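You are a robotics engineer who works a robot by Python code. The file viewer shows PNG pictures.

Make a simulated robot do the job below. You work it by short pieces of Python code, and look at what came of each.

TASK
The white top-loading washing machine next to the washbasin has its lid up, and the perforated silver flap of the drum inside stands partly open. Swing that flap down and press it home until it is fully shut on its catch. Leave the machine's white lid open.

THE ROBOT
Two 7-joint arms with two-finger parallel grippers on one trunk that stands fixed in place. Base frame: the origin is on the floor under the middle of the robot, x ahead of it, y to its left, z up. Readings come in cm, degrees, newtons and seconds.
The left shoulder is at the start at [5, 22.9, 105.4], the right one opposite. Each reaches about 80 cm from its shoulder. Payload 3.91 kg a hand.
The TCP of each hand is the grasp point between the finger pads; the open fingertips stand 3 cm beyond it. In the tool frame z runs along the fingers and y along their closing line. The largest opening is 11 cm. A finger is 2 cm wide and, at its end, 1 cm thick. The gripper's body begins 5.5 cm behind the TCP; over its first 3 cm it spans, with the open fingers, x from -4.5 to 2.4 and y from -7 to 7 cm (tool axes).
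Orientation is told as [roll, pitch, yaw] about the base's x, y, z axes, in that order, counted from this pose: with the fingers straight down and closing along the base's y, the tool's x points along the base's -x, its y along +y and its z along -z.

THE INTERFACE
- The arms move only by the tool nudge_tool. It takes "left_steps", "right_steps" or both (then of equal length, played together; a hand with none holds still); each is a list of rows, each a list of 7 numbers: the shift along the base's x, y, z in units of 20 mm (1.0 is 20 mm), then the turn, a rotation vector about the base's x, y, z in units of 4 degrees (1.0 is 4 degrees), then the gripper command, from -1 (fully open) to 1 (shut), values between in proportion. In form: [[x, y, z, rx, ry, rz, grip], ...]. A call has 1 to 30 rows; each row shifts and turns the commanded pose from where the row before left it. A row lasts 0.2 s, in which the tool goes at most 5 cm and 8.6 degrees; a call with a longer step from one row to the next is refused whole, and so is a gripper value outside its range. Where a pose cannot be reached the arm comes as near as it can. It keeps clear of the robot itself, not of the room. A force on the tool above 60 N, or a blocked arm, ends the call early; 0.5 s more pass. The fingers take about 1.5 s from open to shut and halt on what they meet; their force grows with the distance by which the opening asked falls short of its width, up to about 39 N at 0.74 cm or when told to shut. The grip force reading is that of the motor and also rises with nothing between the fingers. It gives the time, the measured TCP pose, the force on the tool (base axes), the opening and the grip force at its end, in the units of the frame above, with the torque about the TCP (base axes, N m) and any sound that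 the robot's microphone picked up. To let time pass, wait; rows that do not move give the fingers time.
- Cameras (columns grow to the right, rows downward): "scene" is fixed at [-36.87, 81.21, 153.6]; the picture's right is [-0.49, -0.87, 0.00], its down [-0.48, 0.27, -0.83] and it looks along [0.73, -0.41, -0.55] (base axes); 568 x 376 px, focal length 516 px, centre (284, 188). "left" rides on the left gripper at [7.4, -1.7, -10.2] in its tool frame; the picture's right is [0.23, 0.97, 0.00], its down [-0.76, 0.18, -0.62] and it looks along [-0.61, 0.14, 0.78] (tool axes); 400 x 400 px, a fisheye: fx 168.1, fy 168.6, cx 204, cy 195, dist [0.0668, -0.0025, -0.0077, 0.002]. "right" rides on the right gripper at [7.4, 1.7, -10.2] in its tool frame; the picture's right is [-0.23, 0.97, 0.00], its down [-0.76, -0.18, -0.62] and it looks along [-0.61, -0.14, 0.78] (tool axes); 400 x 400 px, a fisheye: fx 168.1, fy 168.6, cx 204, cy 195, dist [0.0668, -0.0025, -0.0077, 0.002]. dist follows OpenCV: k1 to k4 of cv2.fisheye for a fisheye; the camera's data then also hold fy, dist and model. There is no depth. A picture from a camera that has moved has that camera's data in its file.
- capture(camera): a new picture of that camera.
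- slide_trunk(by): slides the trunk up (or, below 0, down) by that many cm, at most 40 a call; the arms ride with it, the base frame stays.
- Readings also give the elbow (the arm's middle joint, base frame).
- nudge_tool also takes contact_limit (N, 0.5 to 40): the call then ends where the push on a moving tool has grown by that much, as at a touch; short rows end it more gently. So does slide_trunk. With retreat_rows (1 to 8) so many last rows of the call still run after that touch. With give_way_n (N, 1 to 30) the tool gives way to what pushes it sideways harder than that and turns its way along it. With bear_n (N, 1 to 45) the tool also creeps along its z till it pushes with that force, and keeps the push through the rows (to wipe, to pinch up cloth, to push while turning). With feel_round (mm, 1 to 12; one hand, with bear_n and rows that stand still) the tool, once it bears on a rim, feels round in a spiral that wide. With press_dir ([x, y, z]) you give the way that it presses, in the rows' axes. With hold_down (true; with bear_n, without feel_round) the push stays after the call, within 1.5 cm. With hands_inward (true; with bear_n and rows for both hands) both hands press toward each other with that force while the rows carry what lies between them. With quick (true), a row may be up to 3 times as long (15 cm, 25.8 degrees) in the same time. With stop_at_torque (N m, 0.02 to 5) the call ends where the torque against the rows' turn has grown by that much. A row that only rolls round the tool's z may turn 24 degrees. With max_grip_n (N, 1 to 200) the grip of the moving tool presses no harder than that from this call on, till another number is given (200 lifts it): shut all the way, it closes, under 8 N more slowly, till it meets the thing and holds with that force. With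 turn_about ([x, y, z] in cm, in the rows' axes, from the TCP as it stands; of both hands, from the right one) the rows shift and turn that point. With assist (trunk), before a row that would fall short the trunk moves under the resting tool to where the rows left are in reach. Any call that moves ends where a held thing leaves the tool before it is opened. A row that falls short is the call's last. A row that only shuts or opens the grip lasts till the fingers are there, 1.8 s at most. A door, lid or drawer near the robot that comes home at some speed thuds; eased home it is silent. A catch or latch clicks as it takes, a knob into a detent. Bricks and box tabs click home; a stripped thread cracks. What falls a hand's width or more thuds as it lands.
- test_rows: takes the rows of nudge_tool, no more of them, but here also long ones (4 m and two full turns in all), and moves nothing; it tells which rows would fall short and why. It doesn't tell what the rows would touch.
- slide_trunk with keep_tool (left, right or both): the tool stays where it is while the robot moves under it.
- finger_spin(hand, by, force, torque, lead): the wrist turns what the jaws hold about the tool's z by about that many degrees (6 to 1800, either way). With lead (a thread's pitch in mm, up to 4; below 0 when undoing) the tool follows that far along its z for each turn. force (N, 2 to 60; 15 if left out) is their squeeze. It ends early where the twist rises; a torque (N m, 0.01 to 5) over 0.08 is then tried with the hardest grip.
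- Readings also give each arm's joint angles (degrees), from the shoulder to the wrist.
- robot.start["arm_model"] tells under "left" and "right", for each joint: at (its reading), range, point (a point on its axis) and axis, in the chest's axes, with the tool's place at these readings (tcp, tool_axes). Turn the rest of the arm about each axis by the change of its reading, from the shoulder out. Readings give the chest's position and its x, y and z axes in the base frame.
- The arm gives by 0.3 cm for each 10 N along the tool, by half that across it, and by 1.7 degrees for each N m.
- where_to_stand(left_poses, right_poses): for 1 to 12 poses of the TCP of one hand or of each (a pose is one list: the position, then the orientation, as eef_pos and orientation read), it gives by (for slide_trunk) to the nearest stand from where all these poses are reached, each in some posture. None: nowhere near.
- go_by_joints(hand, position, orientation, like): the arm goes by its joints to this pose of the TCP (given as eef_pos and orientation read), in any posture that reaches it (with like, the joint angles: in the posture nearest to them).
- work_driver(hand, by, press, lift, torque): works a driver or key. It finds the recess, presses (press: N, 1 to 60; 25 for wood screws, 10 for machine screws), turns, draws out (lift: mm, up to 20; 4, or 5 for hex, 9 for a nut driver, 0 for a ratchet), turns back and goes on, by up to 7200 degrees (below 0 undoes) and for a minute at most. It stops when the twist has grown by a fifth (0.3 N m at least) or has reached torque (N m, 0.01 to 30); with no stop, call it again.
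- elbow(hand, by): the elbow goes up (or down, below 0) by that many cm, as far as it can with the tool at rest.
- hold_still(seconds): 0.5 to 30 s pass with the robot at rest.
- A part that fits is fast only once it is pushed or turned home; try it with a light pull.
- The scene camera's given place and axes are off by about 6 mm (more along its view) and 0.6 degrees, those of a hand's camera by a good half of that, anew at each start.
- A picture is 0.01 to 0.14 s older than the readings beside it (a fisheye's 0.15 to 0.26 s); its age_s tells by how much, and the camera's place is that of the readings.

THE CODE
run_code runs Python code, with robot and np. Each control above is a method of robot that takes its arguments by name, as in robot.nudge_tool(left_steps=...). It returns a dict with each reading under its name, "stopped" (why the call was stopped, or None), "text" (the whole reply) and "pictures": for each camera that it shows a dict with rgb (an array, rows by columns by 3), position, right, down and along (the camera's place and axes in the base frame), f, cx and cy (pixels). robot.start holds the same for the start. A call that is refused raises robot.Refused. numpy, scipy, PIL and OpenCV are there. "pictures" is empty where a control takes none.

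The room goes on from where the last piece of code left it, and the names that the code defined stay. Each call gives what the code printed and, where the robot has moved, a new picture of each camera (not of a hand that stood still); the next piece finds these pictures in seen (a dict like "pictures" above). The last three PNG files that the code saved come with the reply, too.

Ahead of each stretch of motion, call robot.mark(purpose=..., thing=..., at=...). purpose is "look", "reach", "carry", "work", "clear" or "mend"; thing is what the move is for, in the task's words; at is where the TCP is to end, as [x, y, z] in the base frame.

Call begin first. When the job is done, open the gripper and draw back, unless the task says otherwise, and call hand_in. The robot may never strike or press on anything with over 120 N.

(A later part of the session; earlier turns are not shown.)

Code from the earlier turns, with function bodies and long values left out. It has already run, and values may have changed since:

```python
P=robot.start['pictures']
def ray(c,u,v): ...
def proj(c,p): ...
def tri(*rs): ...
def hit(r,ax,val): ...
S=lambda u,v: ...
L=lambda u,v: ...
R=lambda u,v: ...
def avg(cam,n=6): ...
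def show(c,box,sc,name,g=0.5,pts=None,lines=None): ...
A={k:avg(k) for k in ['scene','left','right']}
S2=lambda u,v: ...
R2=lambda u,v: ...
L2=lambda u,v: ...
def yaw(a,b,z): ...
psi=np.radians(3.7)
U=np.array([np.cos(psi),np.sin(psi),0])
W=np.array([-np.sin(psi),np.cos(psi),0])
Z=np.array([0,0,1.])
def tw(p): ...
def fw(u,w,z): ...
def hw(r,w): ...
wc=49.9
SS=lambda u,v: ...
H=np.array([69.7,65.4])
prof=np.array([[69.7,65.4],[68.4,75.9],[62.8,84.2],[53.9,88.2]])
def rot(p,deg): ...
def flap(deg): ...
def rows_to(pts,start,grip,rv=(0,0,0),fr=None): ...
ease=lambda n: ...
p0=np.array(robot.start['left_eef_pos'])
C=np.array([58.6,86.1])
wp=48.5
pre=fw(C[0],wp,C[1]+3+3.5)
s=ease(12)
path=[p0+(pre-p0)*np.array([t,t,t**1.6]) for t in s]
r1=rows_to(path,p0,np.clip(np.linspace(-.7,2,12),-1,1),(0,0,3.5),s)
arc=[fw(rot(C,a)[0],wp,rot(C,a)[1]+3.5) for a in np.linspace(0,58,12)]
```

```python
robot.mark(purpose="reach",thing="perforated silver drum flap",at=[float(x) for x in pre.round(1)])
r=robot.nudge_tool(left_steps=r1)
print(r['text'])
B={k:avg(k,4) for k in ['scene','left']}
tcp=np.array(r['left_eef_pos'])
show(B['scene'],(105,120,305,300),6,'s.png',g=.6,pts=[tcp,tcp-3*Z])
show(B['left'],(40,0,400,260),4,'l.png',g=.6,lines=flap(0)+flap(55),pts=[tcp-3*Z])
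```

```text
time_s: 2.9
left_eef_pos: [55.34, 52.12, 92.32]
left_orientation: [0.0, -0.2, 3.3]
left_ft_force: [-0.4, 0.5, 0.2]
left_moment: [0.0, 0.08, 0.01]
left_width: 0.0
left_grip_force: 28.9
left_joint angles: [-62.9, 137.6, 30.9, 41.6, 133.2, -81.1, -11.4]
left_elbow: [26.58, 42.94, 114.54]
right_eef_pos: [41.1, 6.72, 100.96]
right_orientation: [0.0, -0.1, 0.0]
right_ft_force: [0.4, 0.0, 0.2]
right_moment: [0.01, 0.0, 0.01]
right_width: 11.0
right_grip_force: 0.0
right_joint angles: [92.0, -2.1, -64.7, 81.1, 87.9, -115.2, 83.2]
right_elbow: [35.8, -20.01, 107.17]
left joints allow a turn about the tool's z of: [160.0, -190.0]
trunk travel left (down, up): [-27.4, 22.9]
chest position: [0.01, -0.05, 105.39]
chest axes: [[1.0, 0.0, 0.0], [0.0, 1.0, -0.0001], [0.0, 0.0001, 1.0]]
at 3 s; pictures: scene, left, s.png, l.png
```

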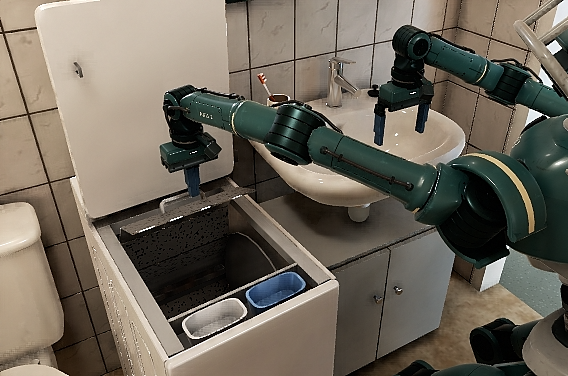

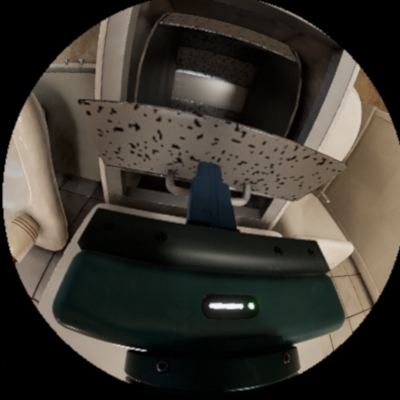

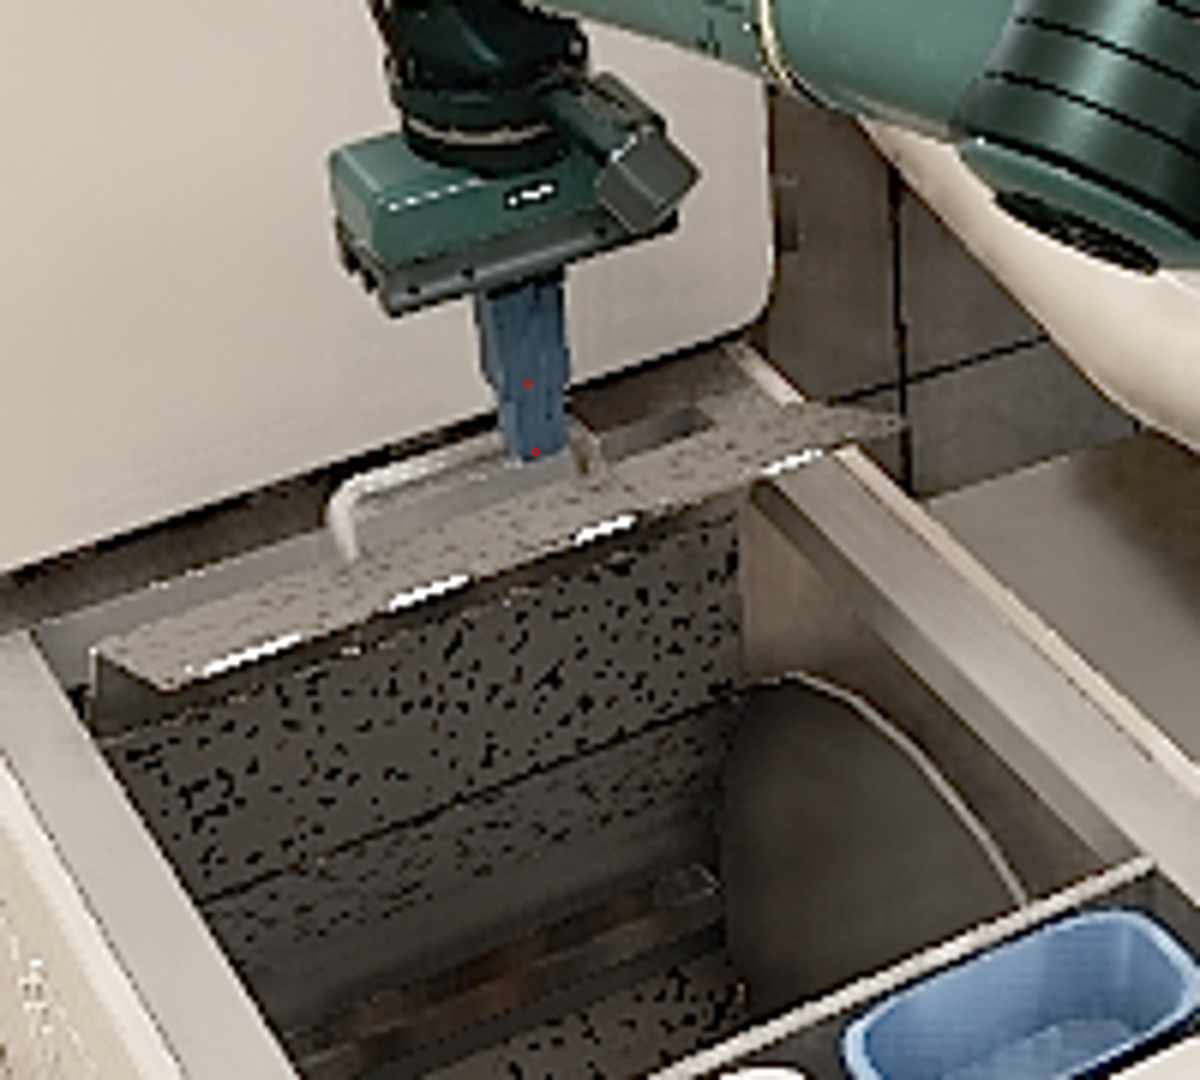

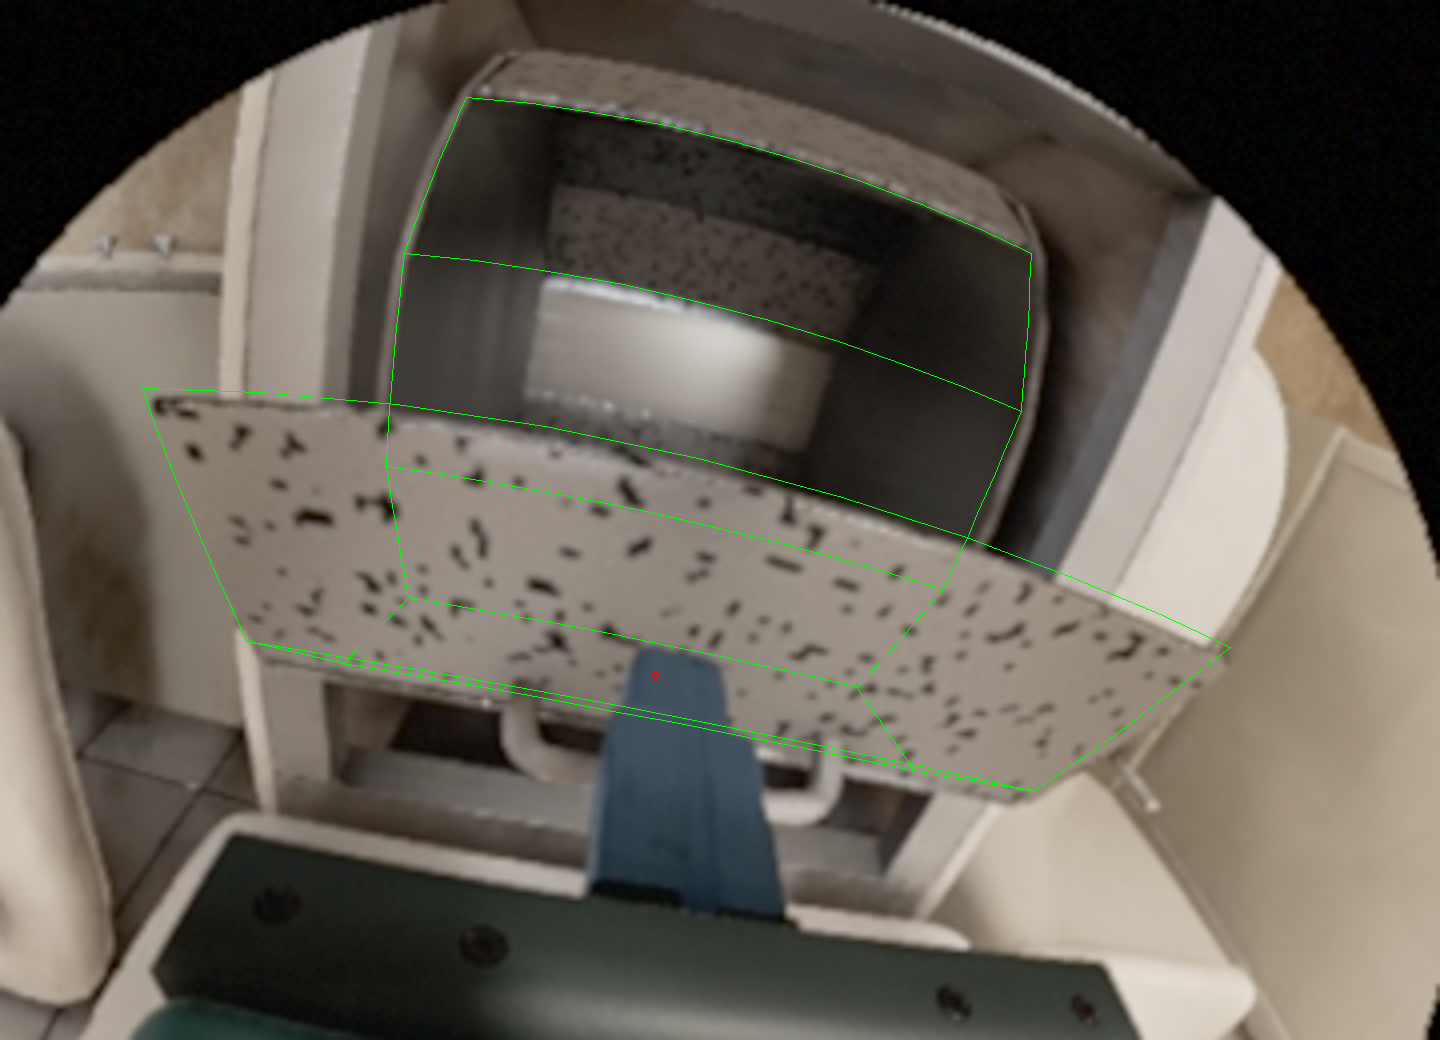

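```python
L3=lambda u,v: ray(B['left'],40+u/4-.5,v/4-.5)
print('handle',tw(tri(L3(520,755),S2(765,160),R2(630,1160))[0]),tw(tri(L3(825,808),S2(445,268))[0]))
C=np.array([58.5,86.15])
def arcp(a):
    q=rot(C,a); return fw(q[0],wp,q[1]+3+0.9*abs(np.tan(np.radians(24-a))))
dense=np.array([pre]+[arcp(a) for a in np.linspace(0,46,47)])
sl=np.r_[0,np.cumsum(np.linalg.norm(np.diff(dense,axis=0),axis=1))]
path=np.array([[np.interp(t*sl[-1],sl,dense[:,k]) for k in range(3)] for t in ease(20)])
r2=rows_to(path,pre,1)
t=robot.test_rows(left_steps=r2)['text'];print(t)
if 'every row' in t:
    robot.mark(purpose="work",thing="perforated silver drum flap",at=[float(x) for x in path[-1].round(1)])
    r=robot.nudge_tool(left_steps=r2)
    print(r['text'],path[-1])
    B={k:avg(k,4) for k in ['scene','left']}
    tcp=np.array(r['left_eef_pos'])
    show(B['scene'],(105,150,305,330),6,'s.png',g=.6,pts=[tcp,tcp-3*Z],lines=flap(46))
    show(B['left'],(0,0,400,260),4,'l.png',g=.6,lines=flap(46),pts=[tcp-3*Z])
```

```text
handle [64.06 44.95 86.32] [63.16 54.87 86.96]
every row is in reach
time_s: 7.2
left_eef_pos: [43.76, 51.24, 75.06]
left_orientation: [0.1, -0.3, 3.5]
left_ft_force: [0.1, 0.3, -0.1]
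left_moment: [-0.01, 0.0, 0.01]
left_width: 0.0
left_grip_force: 29.0
left_joint angles: [-58.6, 119.8, 17.6, 80.0, 118.4, -51.3, 3.3]
left_elbow: [19.78, 49.44, 111.76]
right_eef_pos: [41.09, 6.71, 100.96]
right_orientation: [0.0, -0.1, 0.0]
right_ft_force: [1.3, -0.5, -0.6]
right_moment: [0.01, -0.02, 0.01]
right_width: 11.0
right_grip_force: 0.1
right_joint angles: [92.1, -2.1, -64.7, 81.0, 88.0, -115.2, 83.1]
right_elbow: [35.8, -20.01, 107.17]
left joints allow a turn about the tool's z of: [180.0, -190.0]
trunk travel left (down, up): [-27.4, 22.9]
chest position: [0.14, -0.02, 105.25]
chest axes: [[1.0, 0.0, 0.0001], [0.0, 1.0, 0.0001], [-0.0001, -0.0001, 1.0]] [43.765756   51.43150815 75.12117903]
at 7 s; pictures: scene, left, s.png, l.png
```

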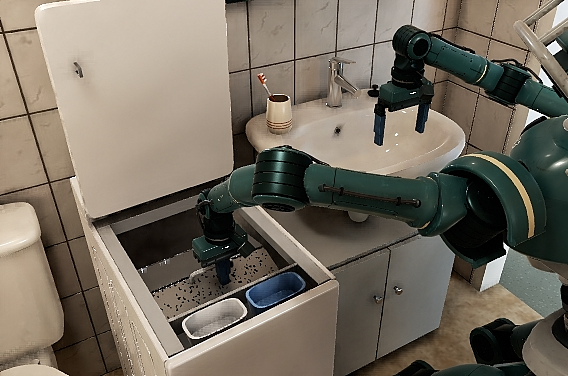

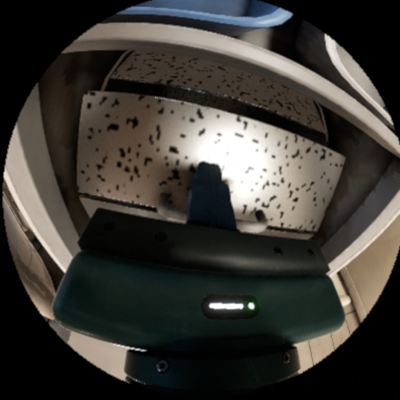

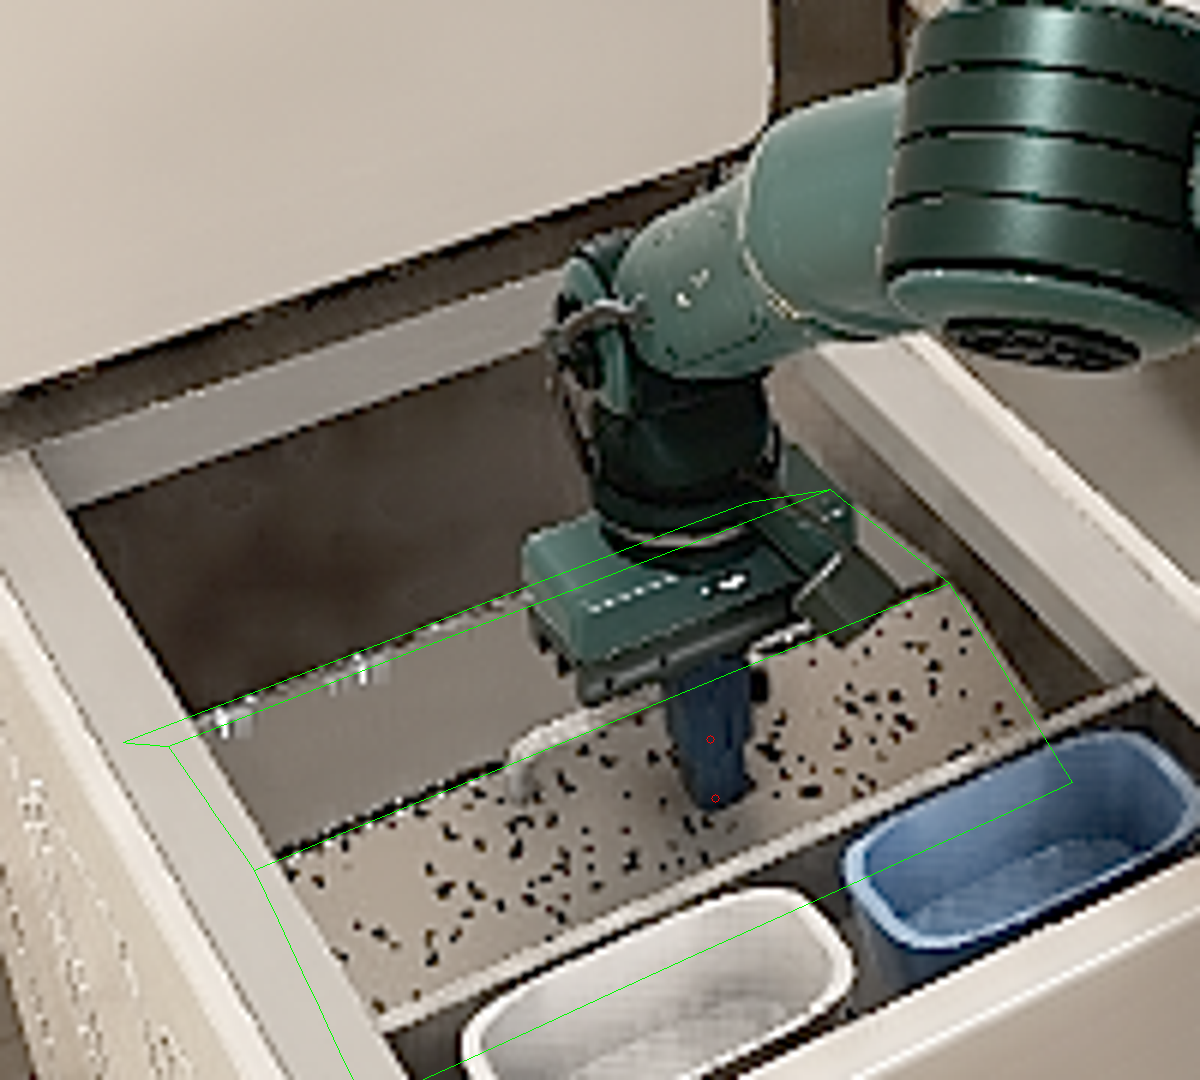

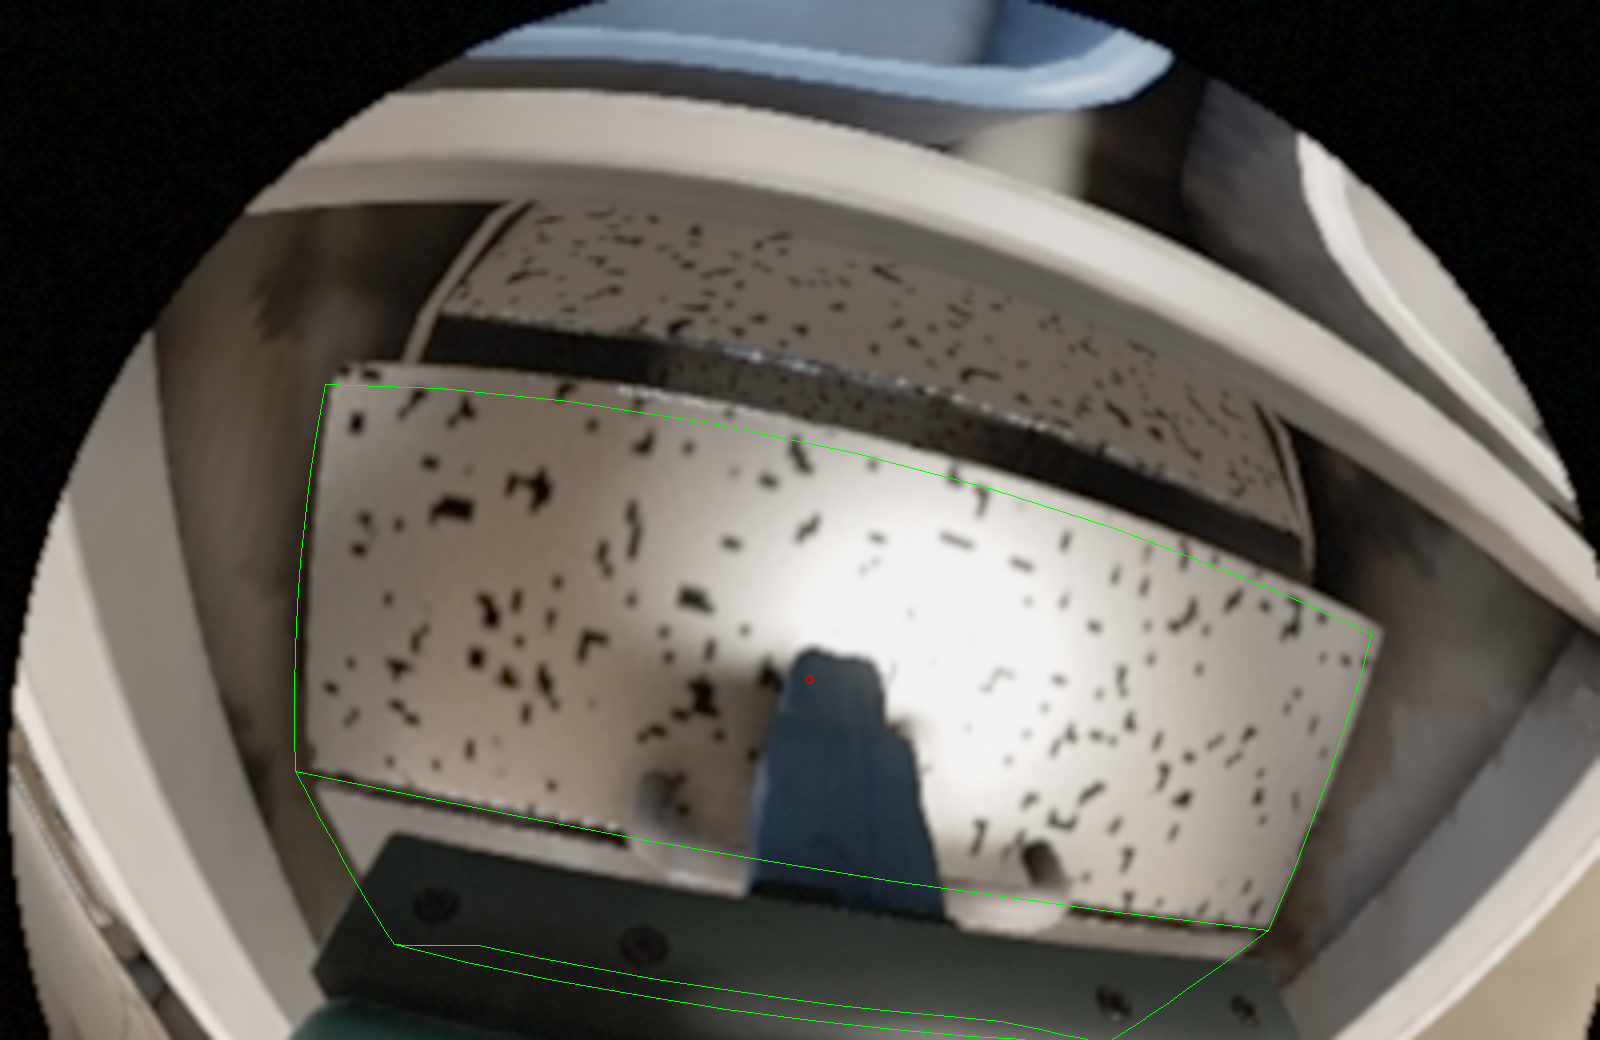

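```python
last=path[-1]
angs=np.r_[47,48.2,49.4,50.6,51.6,52.4,np.arange(53,59.1,0.5)]
path=np.array([arcp(a) for a in angs])
robot.mark(purpose="work",thing="perforated silver drum flap",at=[float(x) for x in arcp(55.5).round(1)])
r=robot.nudge_tool(left_steps=rows_to(path,last,1),contact_limit=15)
print(r['text'],path[-1])
B={k:avg(k,4) for k in ['scene','left']}
tcp=np.array(r['left_eef_pos'])
show(B['scene'],(105,150,305,330),6,'s.png',g=.6)
show(B['left'],(0,0,400,260),4,'l.png',g=.6)
```

```text
time_s: 11.6
left_eef_pos: [42.91, 51.33, 70.92]
left_orientation: [0.0, -0.3, 3.5]
left_ft_force: [-1.7, -1.6, 3.5]
left_moment: [-0.07, 0.04, -0.04]
left_width: 0.0
left_grip_force: 29.1
left_joint angles: [-64.9, 123.4, 13.9, 78.4, 124.6, -42.8, 0.3]
left_elbow: [21.63, 48.33, 111.06]
right_eef_pos: [41.07, 6.67, 100.99]
right_orientation: [0.0, -0.1, 0.0]
right_ft_force: [-0.3, 0.3, 0.2]
right_moment: [0.02, 0.01, 0.02]
right_width: 11.0
right_grip_force: 0.1
right_joint angles: [91.9, -2.1, -64.7, 81.1, 87.9, -115.2, 83.2]
right_elbow: [35.8, -20.01, 107.17]
left joints allow a turn about the tool's z of: [170.0, -190.0]
trunk travel left (down, up): [-27.4, 22.9]
chest position: [-0.03, -0.04, 105.45]
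chest axes: [[1.0, 0.0, 0.0005], [0.0, 1.0, 0.0005], [-0.0005, -0.0005, 1.0]]
heard: click
stopped in row 19 (left hand): the force on the tool changed by as much as was asked; the commanded pose now lies on the row's line, as far along as the tool got [42.91935059 51.37677357 70.11695307]
at 12 s; pictures: scene, left, s.png, l.png
```

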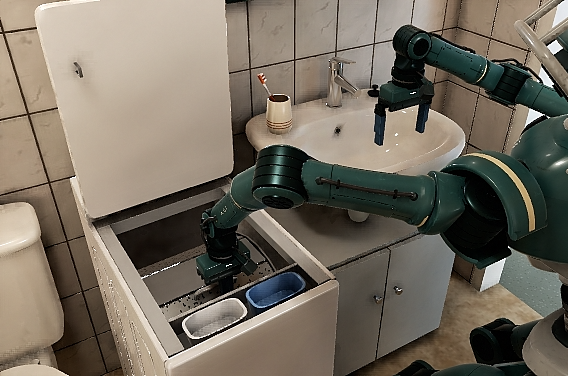

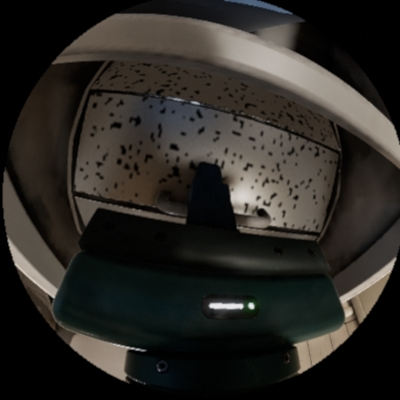

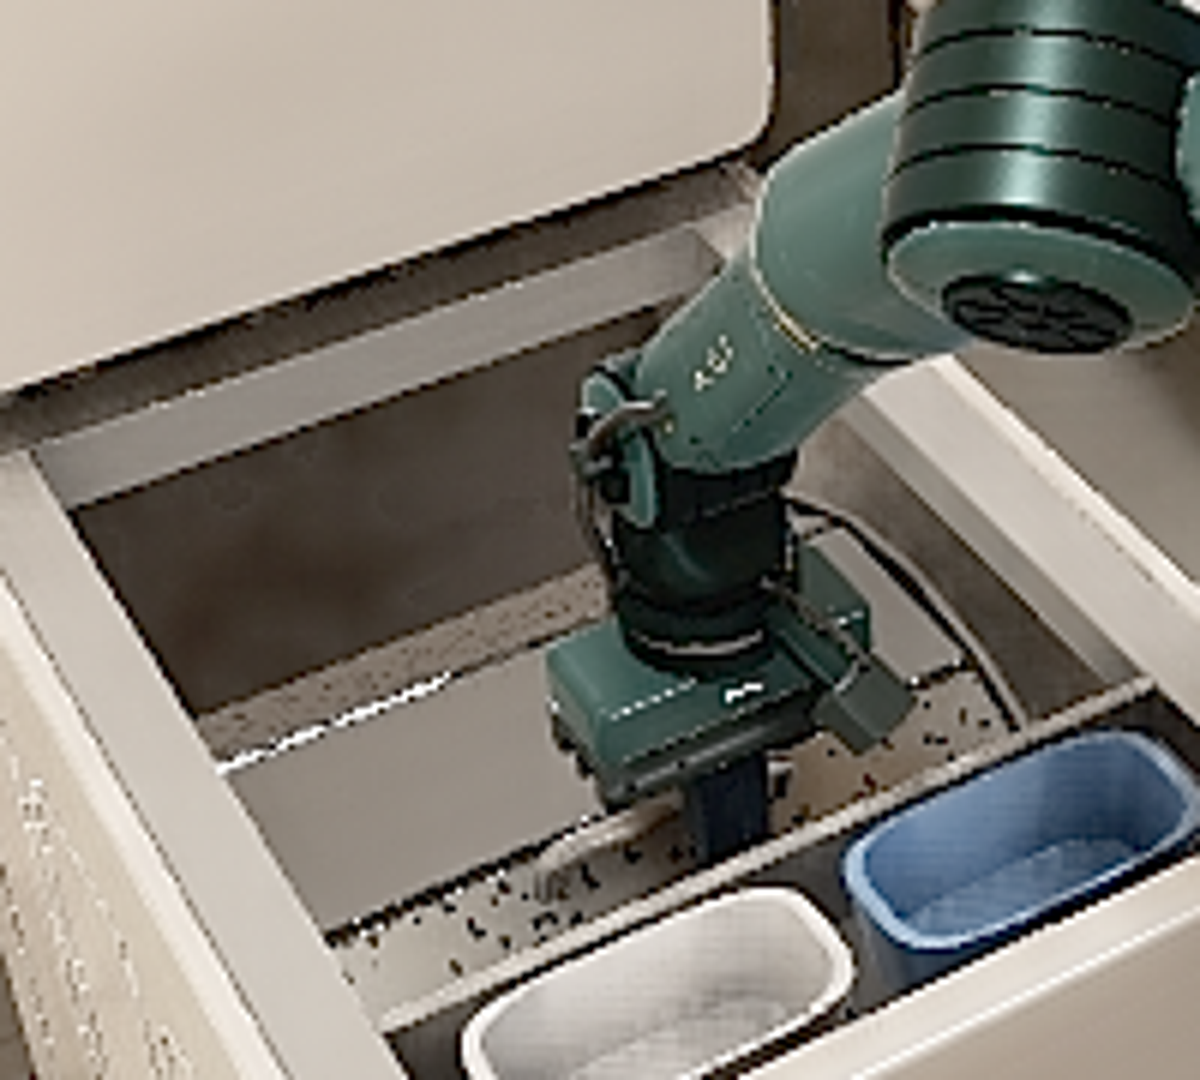

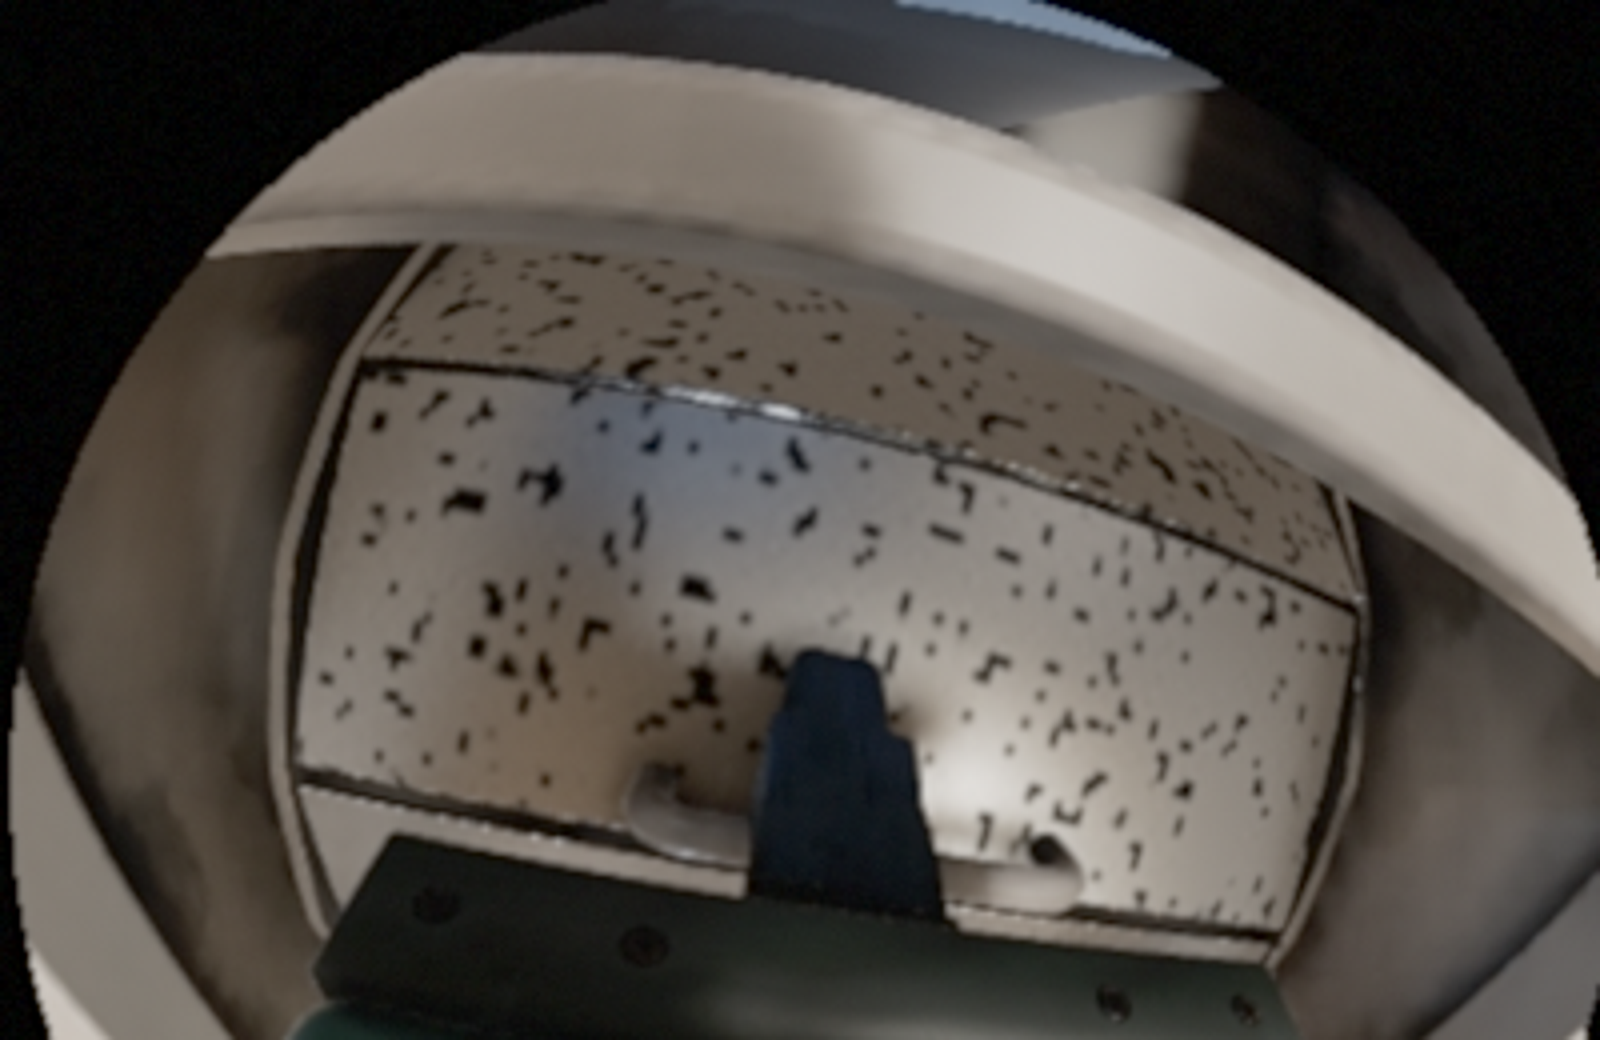

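```python
p0=np.array(r['left_eef_pos']); end=np.array([39.5,49.5,98.0])
s=ease(13)
path=np.array([p0+(end-p0)*np.array([t**1.3,t**2,t]) for t in s])
g=np.clip(1-(path[:,2]-77)/9,-1,1)
r3=rows_to(path,p0,g)
t=robot.test_rows(left_steps=r3)['text'];print(t)
if 'every row' in t:
    robot.mark(purpose="clear",thing="perforated silver drum flap",at=end.tolist())
    r=robot.nudge_tool(left_steps=r3)
    print(r['text'])
    B0=B
    B={k:avg(k,4) for k in ['scene','left']}
    show(B['scene'],(105,150,305,330),6,'s.png',g=.6)
    show(B['left'],(100,40,320,240),6,'l.png',g=.6)
```

```text
every row is in reach
time_s: 14.6
left_eef_pos: [39.63, 49.56, 97.76]
left_orientation: [0.1, -0.1, 3.4]
left_ft_force: [-0.1, -0.1, 0.2]
left_moment: [0.0, 0.0, 0.02]
left_width: 10.97
left_grip_force: 0.0
left_joint angles: [-10.0, 125.3, -2.4, 92.5, 125.0, -76.6, 4.1]
left_elbow: [10.39, 48.16, 122.9]
right_eef_pos: [41.03, 6.75, 100.83]
right_orientation: [0.0, -0.1, 0.0]
right_ft_force: [0.6, 0.0, -0.4]
right_moment: [0.0, 0.0, 0.02]
right_width: 11.0
right_grip_force: 0.0
right_joint angles: [91.8, -2.0, -64.8, 81.2, 87.8, -115.1, 83.2]
right_elbow: [35.8, -20.01, 107.17]
left joints allow a turn about the tool's z of: [180.0, -180.0]
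trunk travel left (down, up): [-27.4, 22.9]
chest position: [0.01, 0.0, 105.5]
chest axes: [[1.0, 0.0, 0.0], [0.0, 1.0, 0.0], [0.0, 0.0, 1.0]]
at 15 s; pictures: scene, left, s.png, l.png
```

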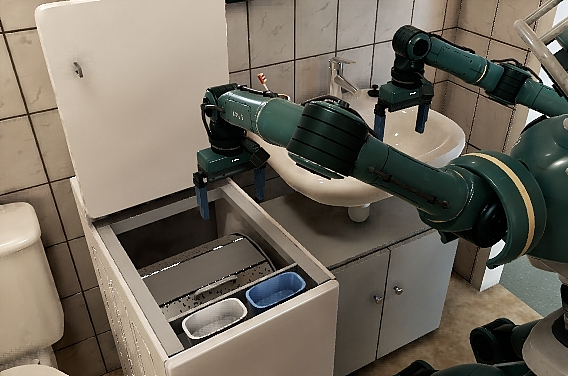

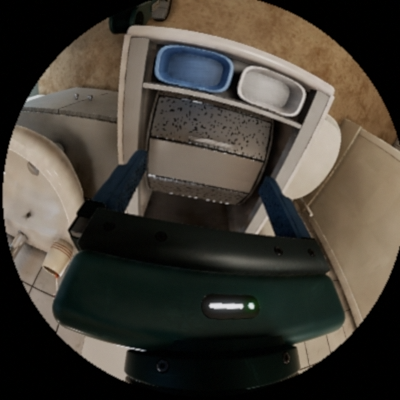

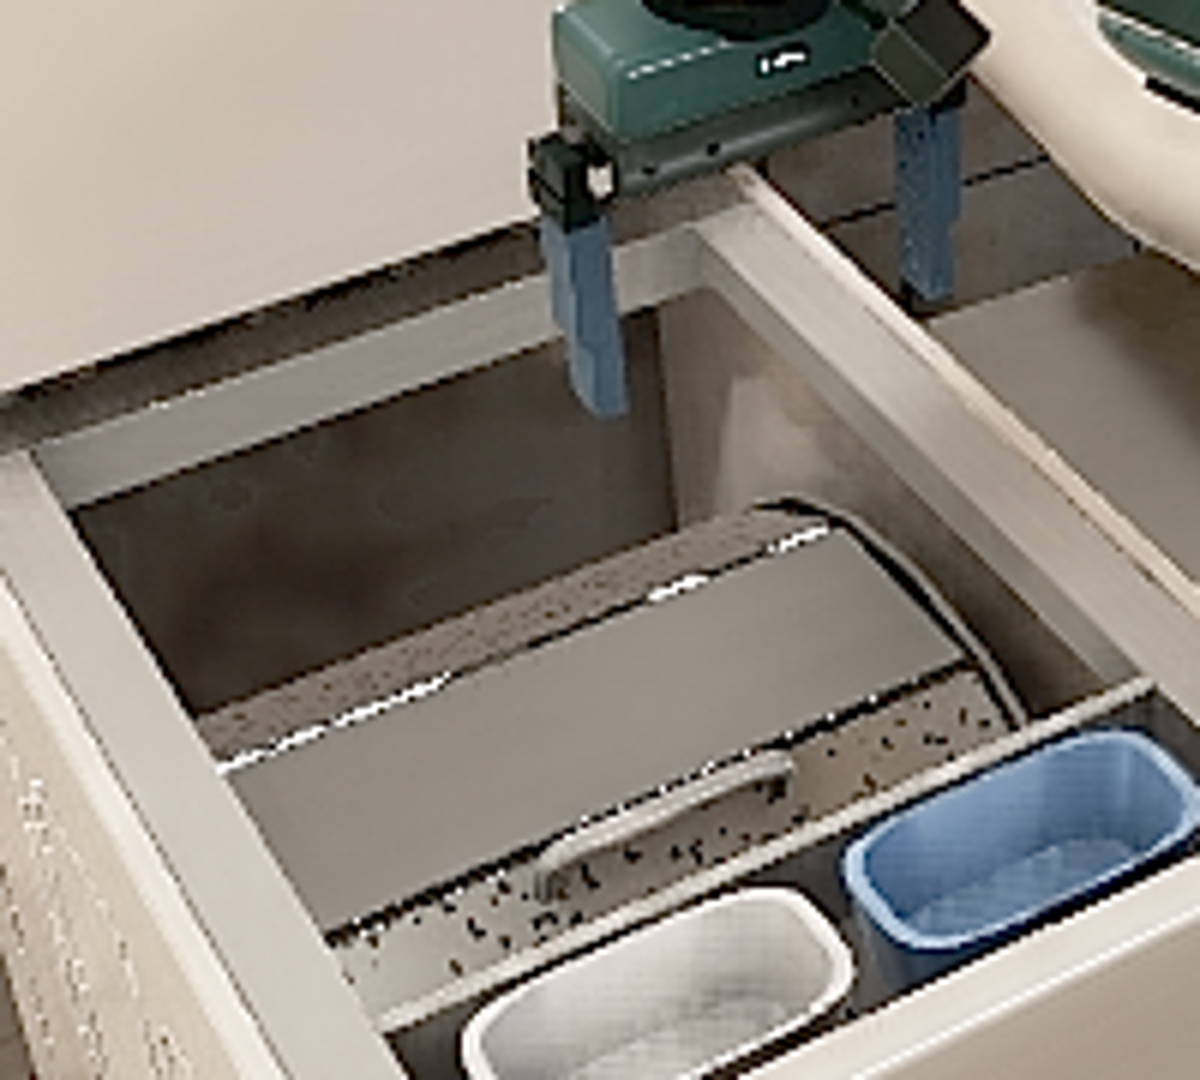

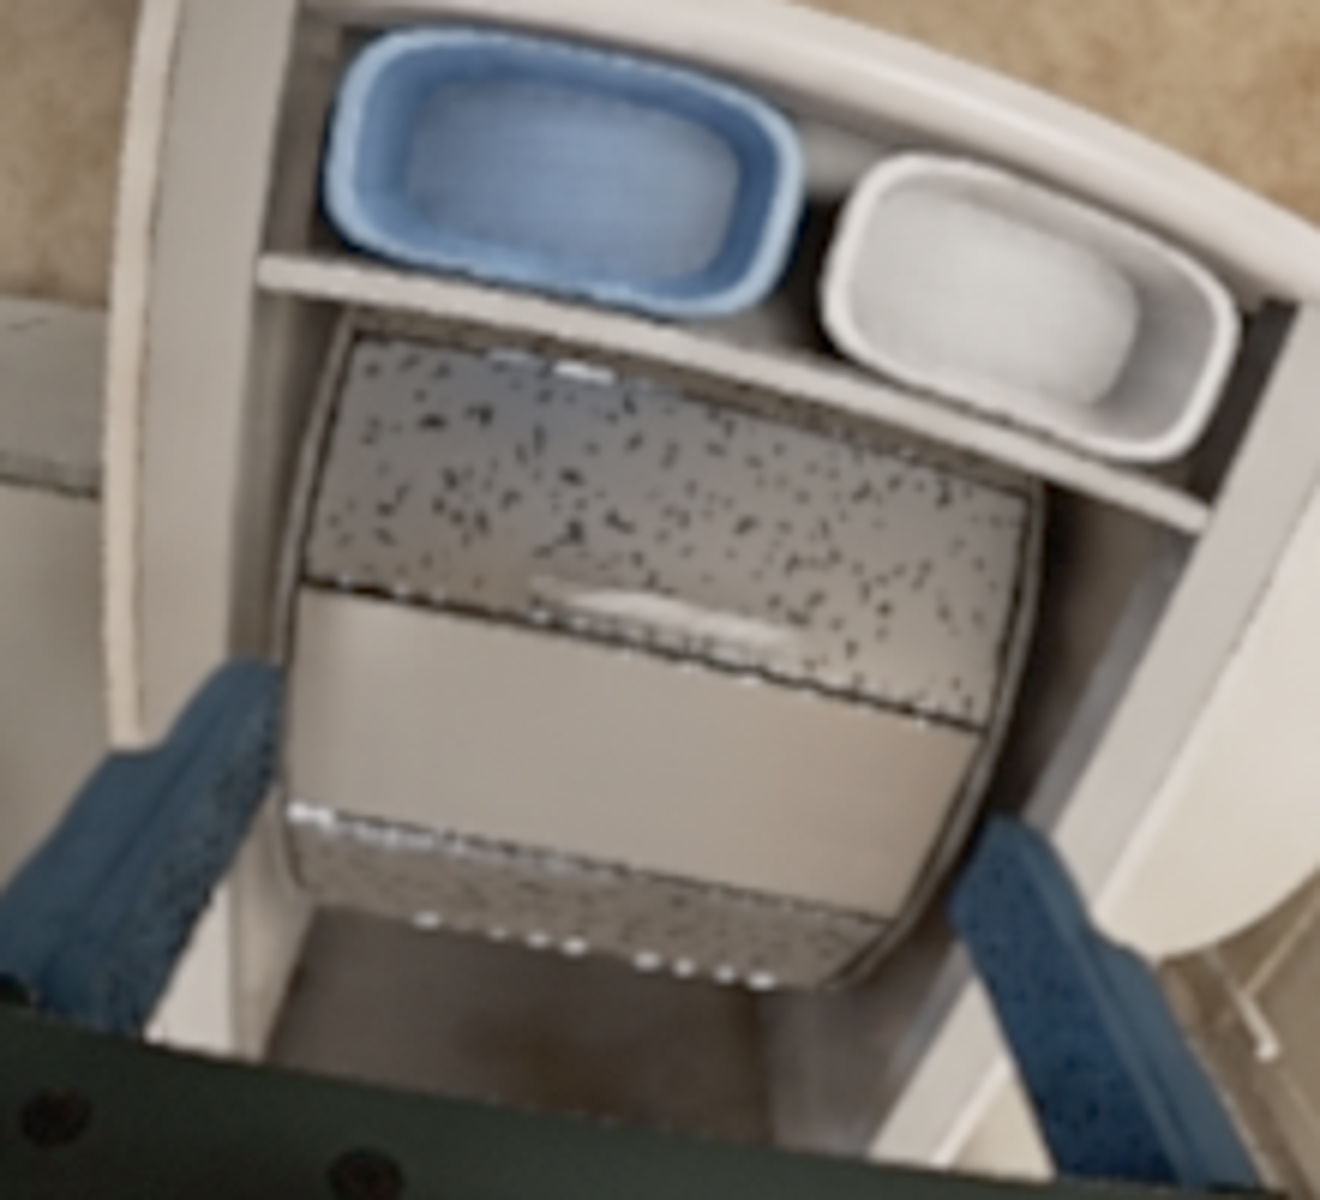

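Request:
hand_in()

```text
Handed in.
```

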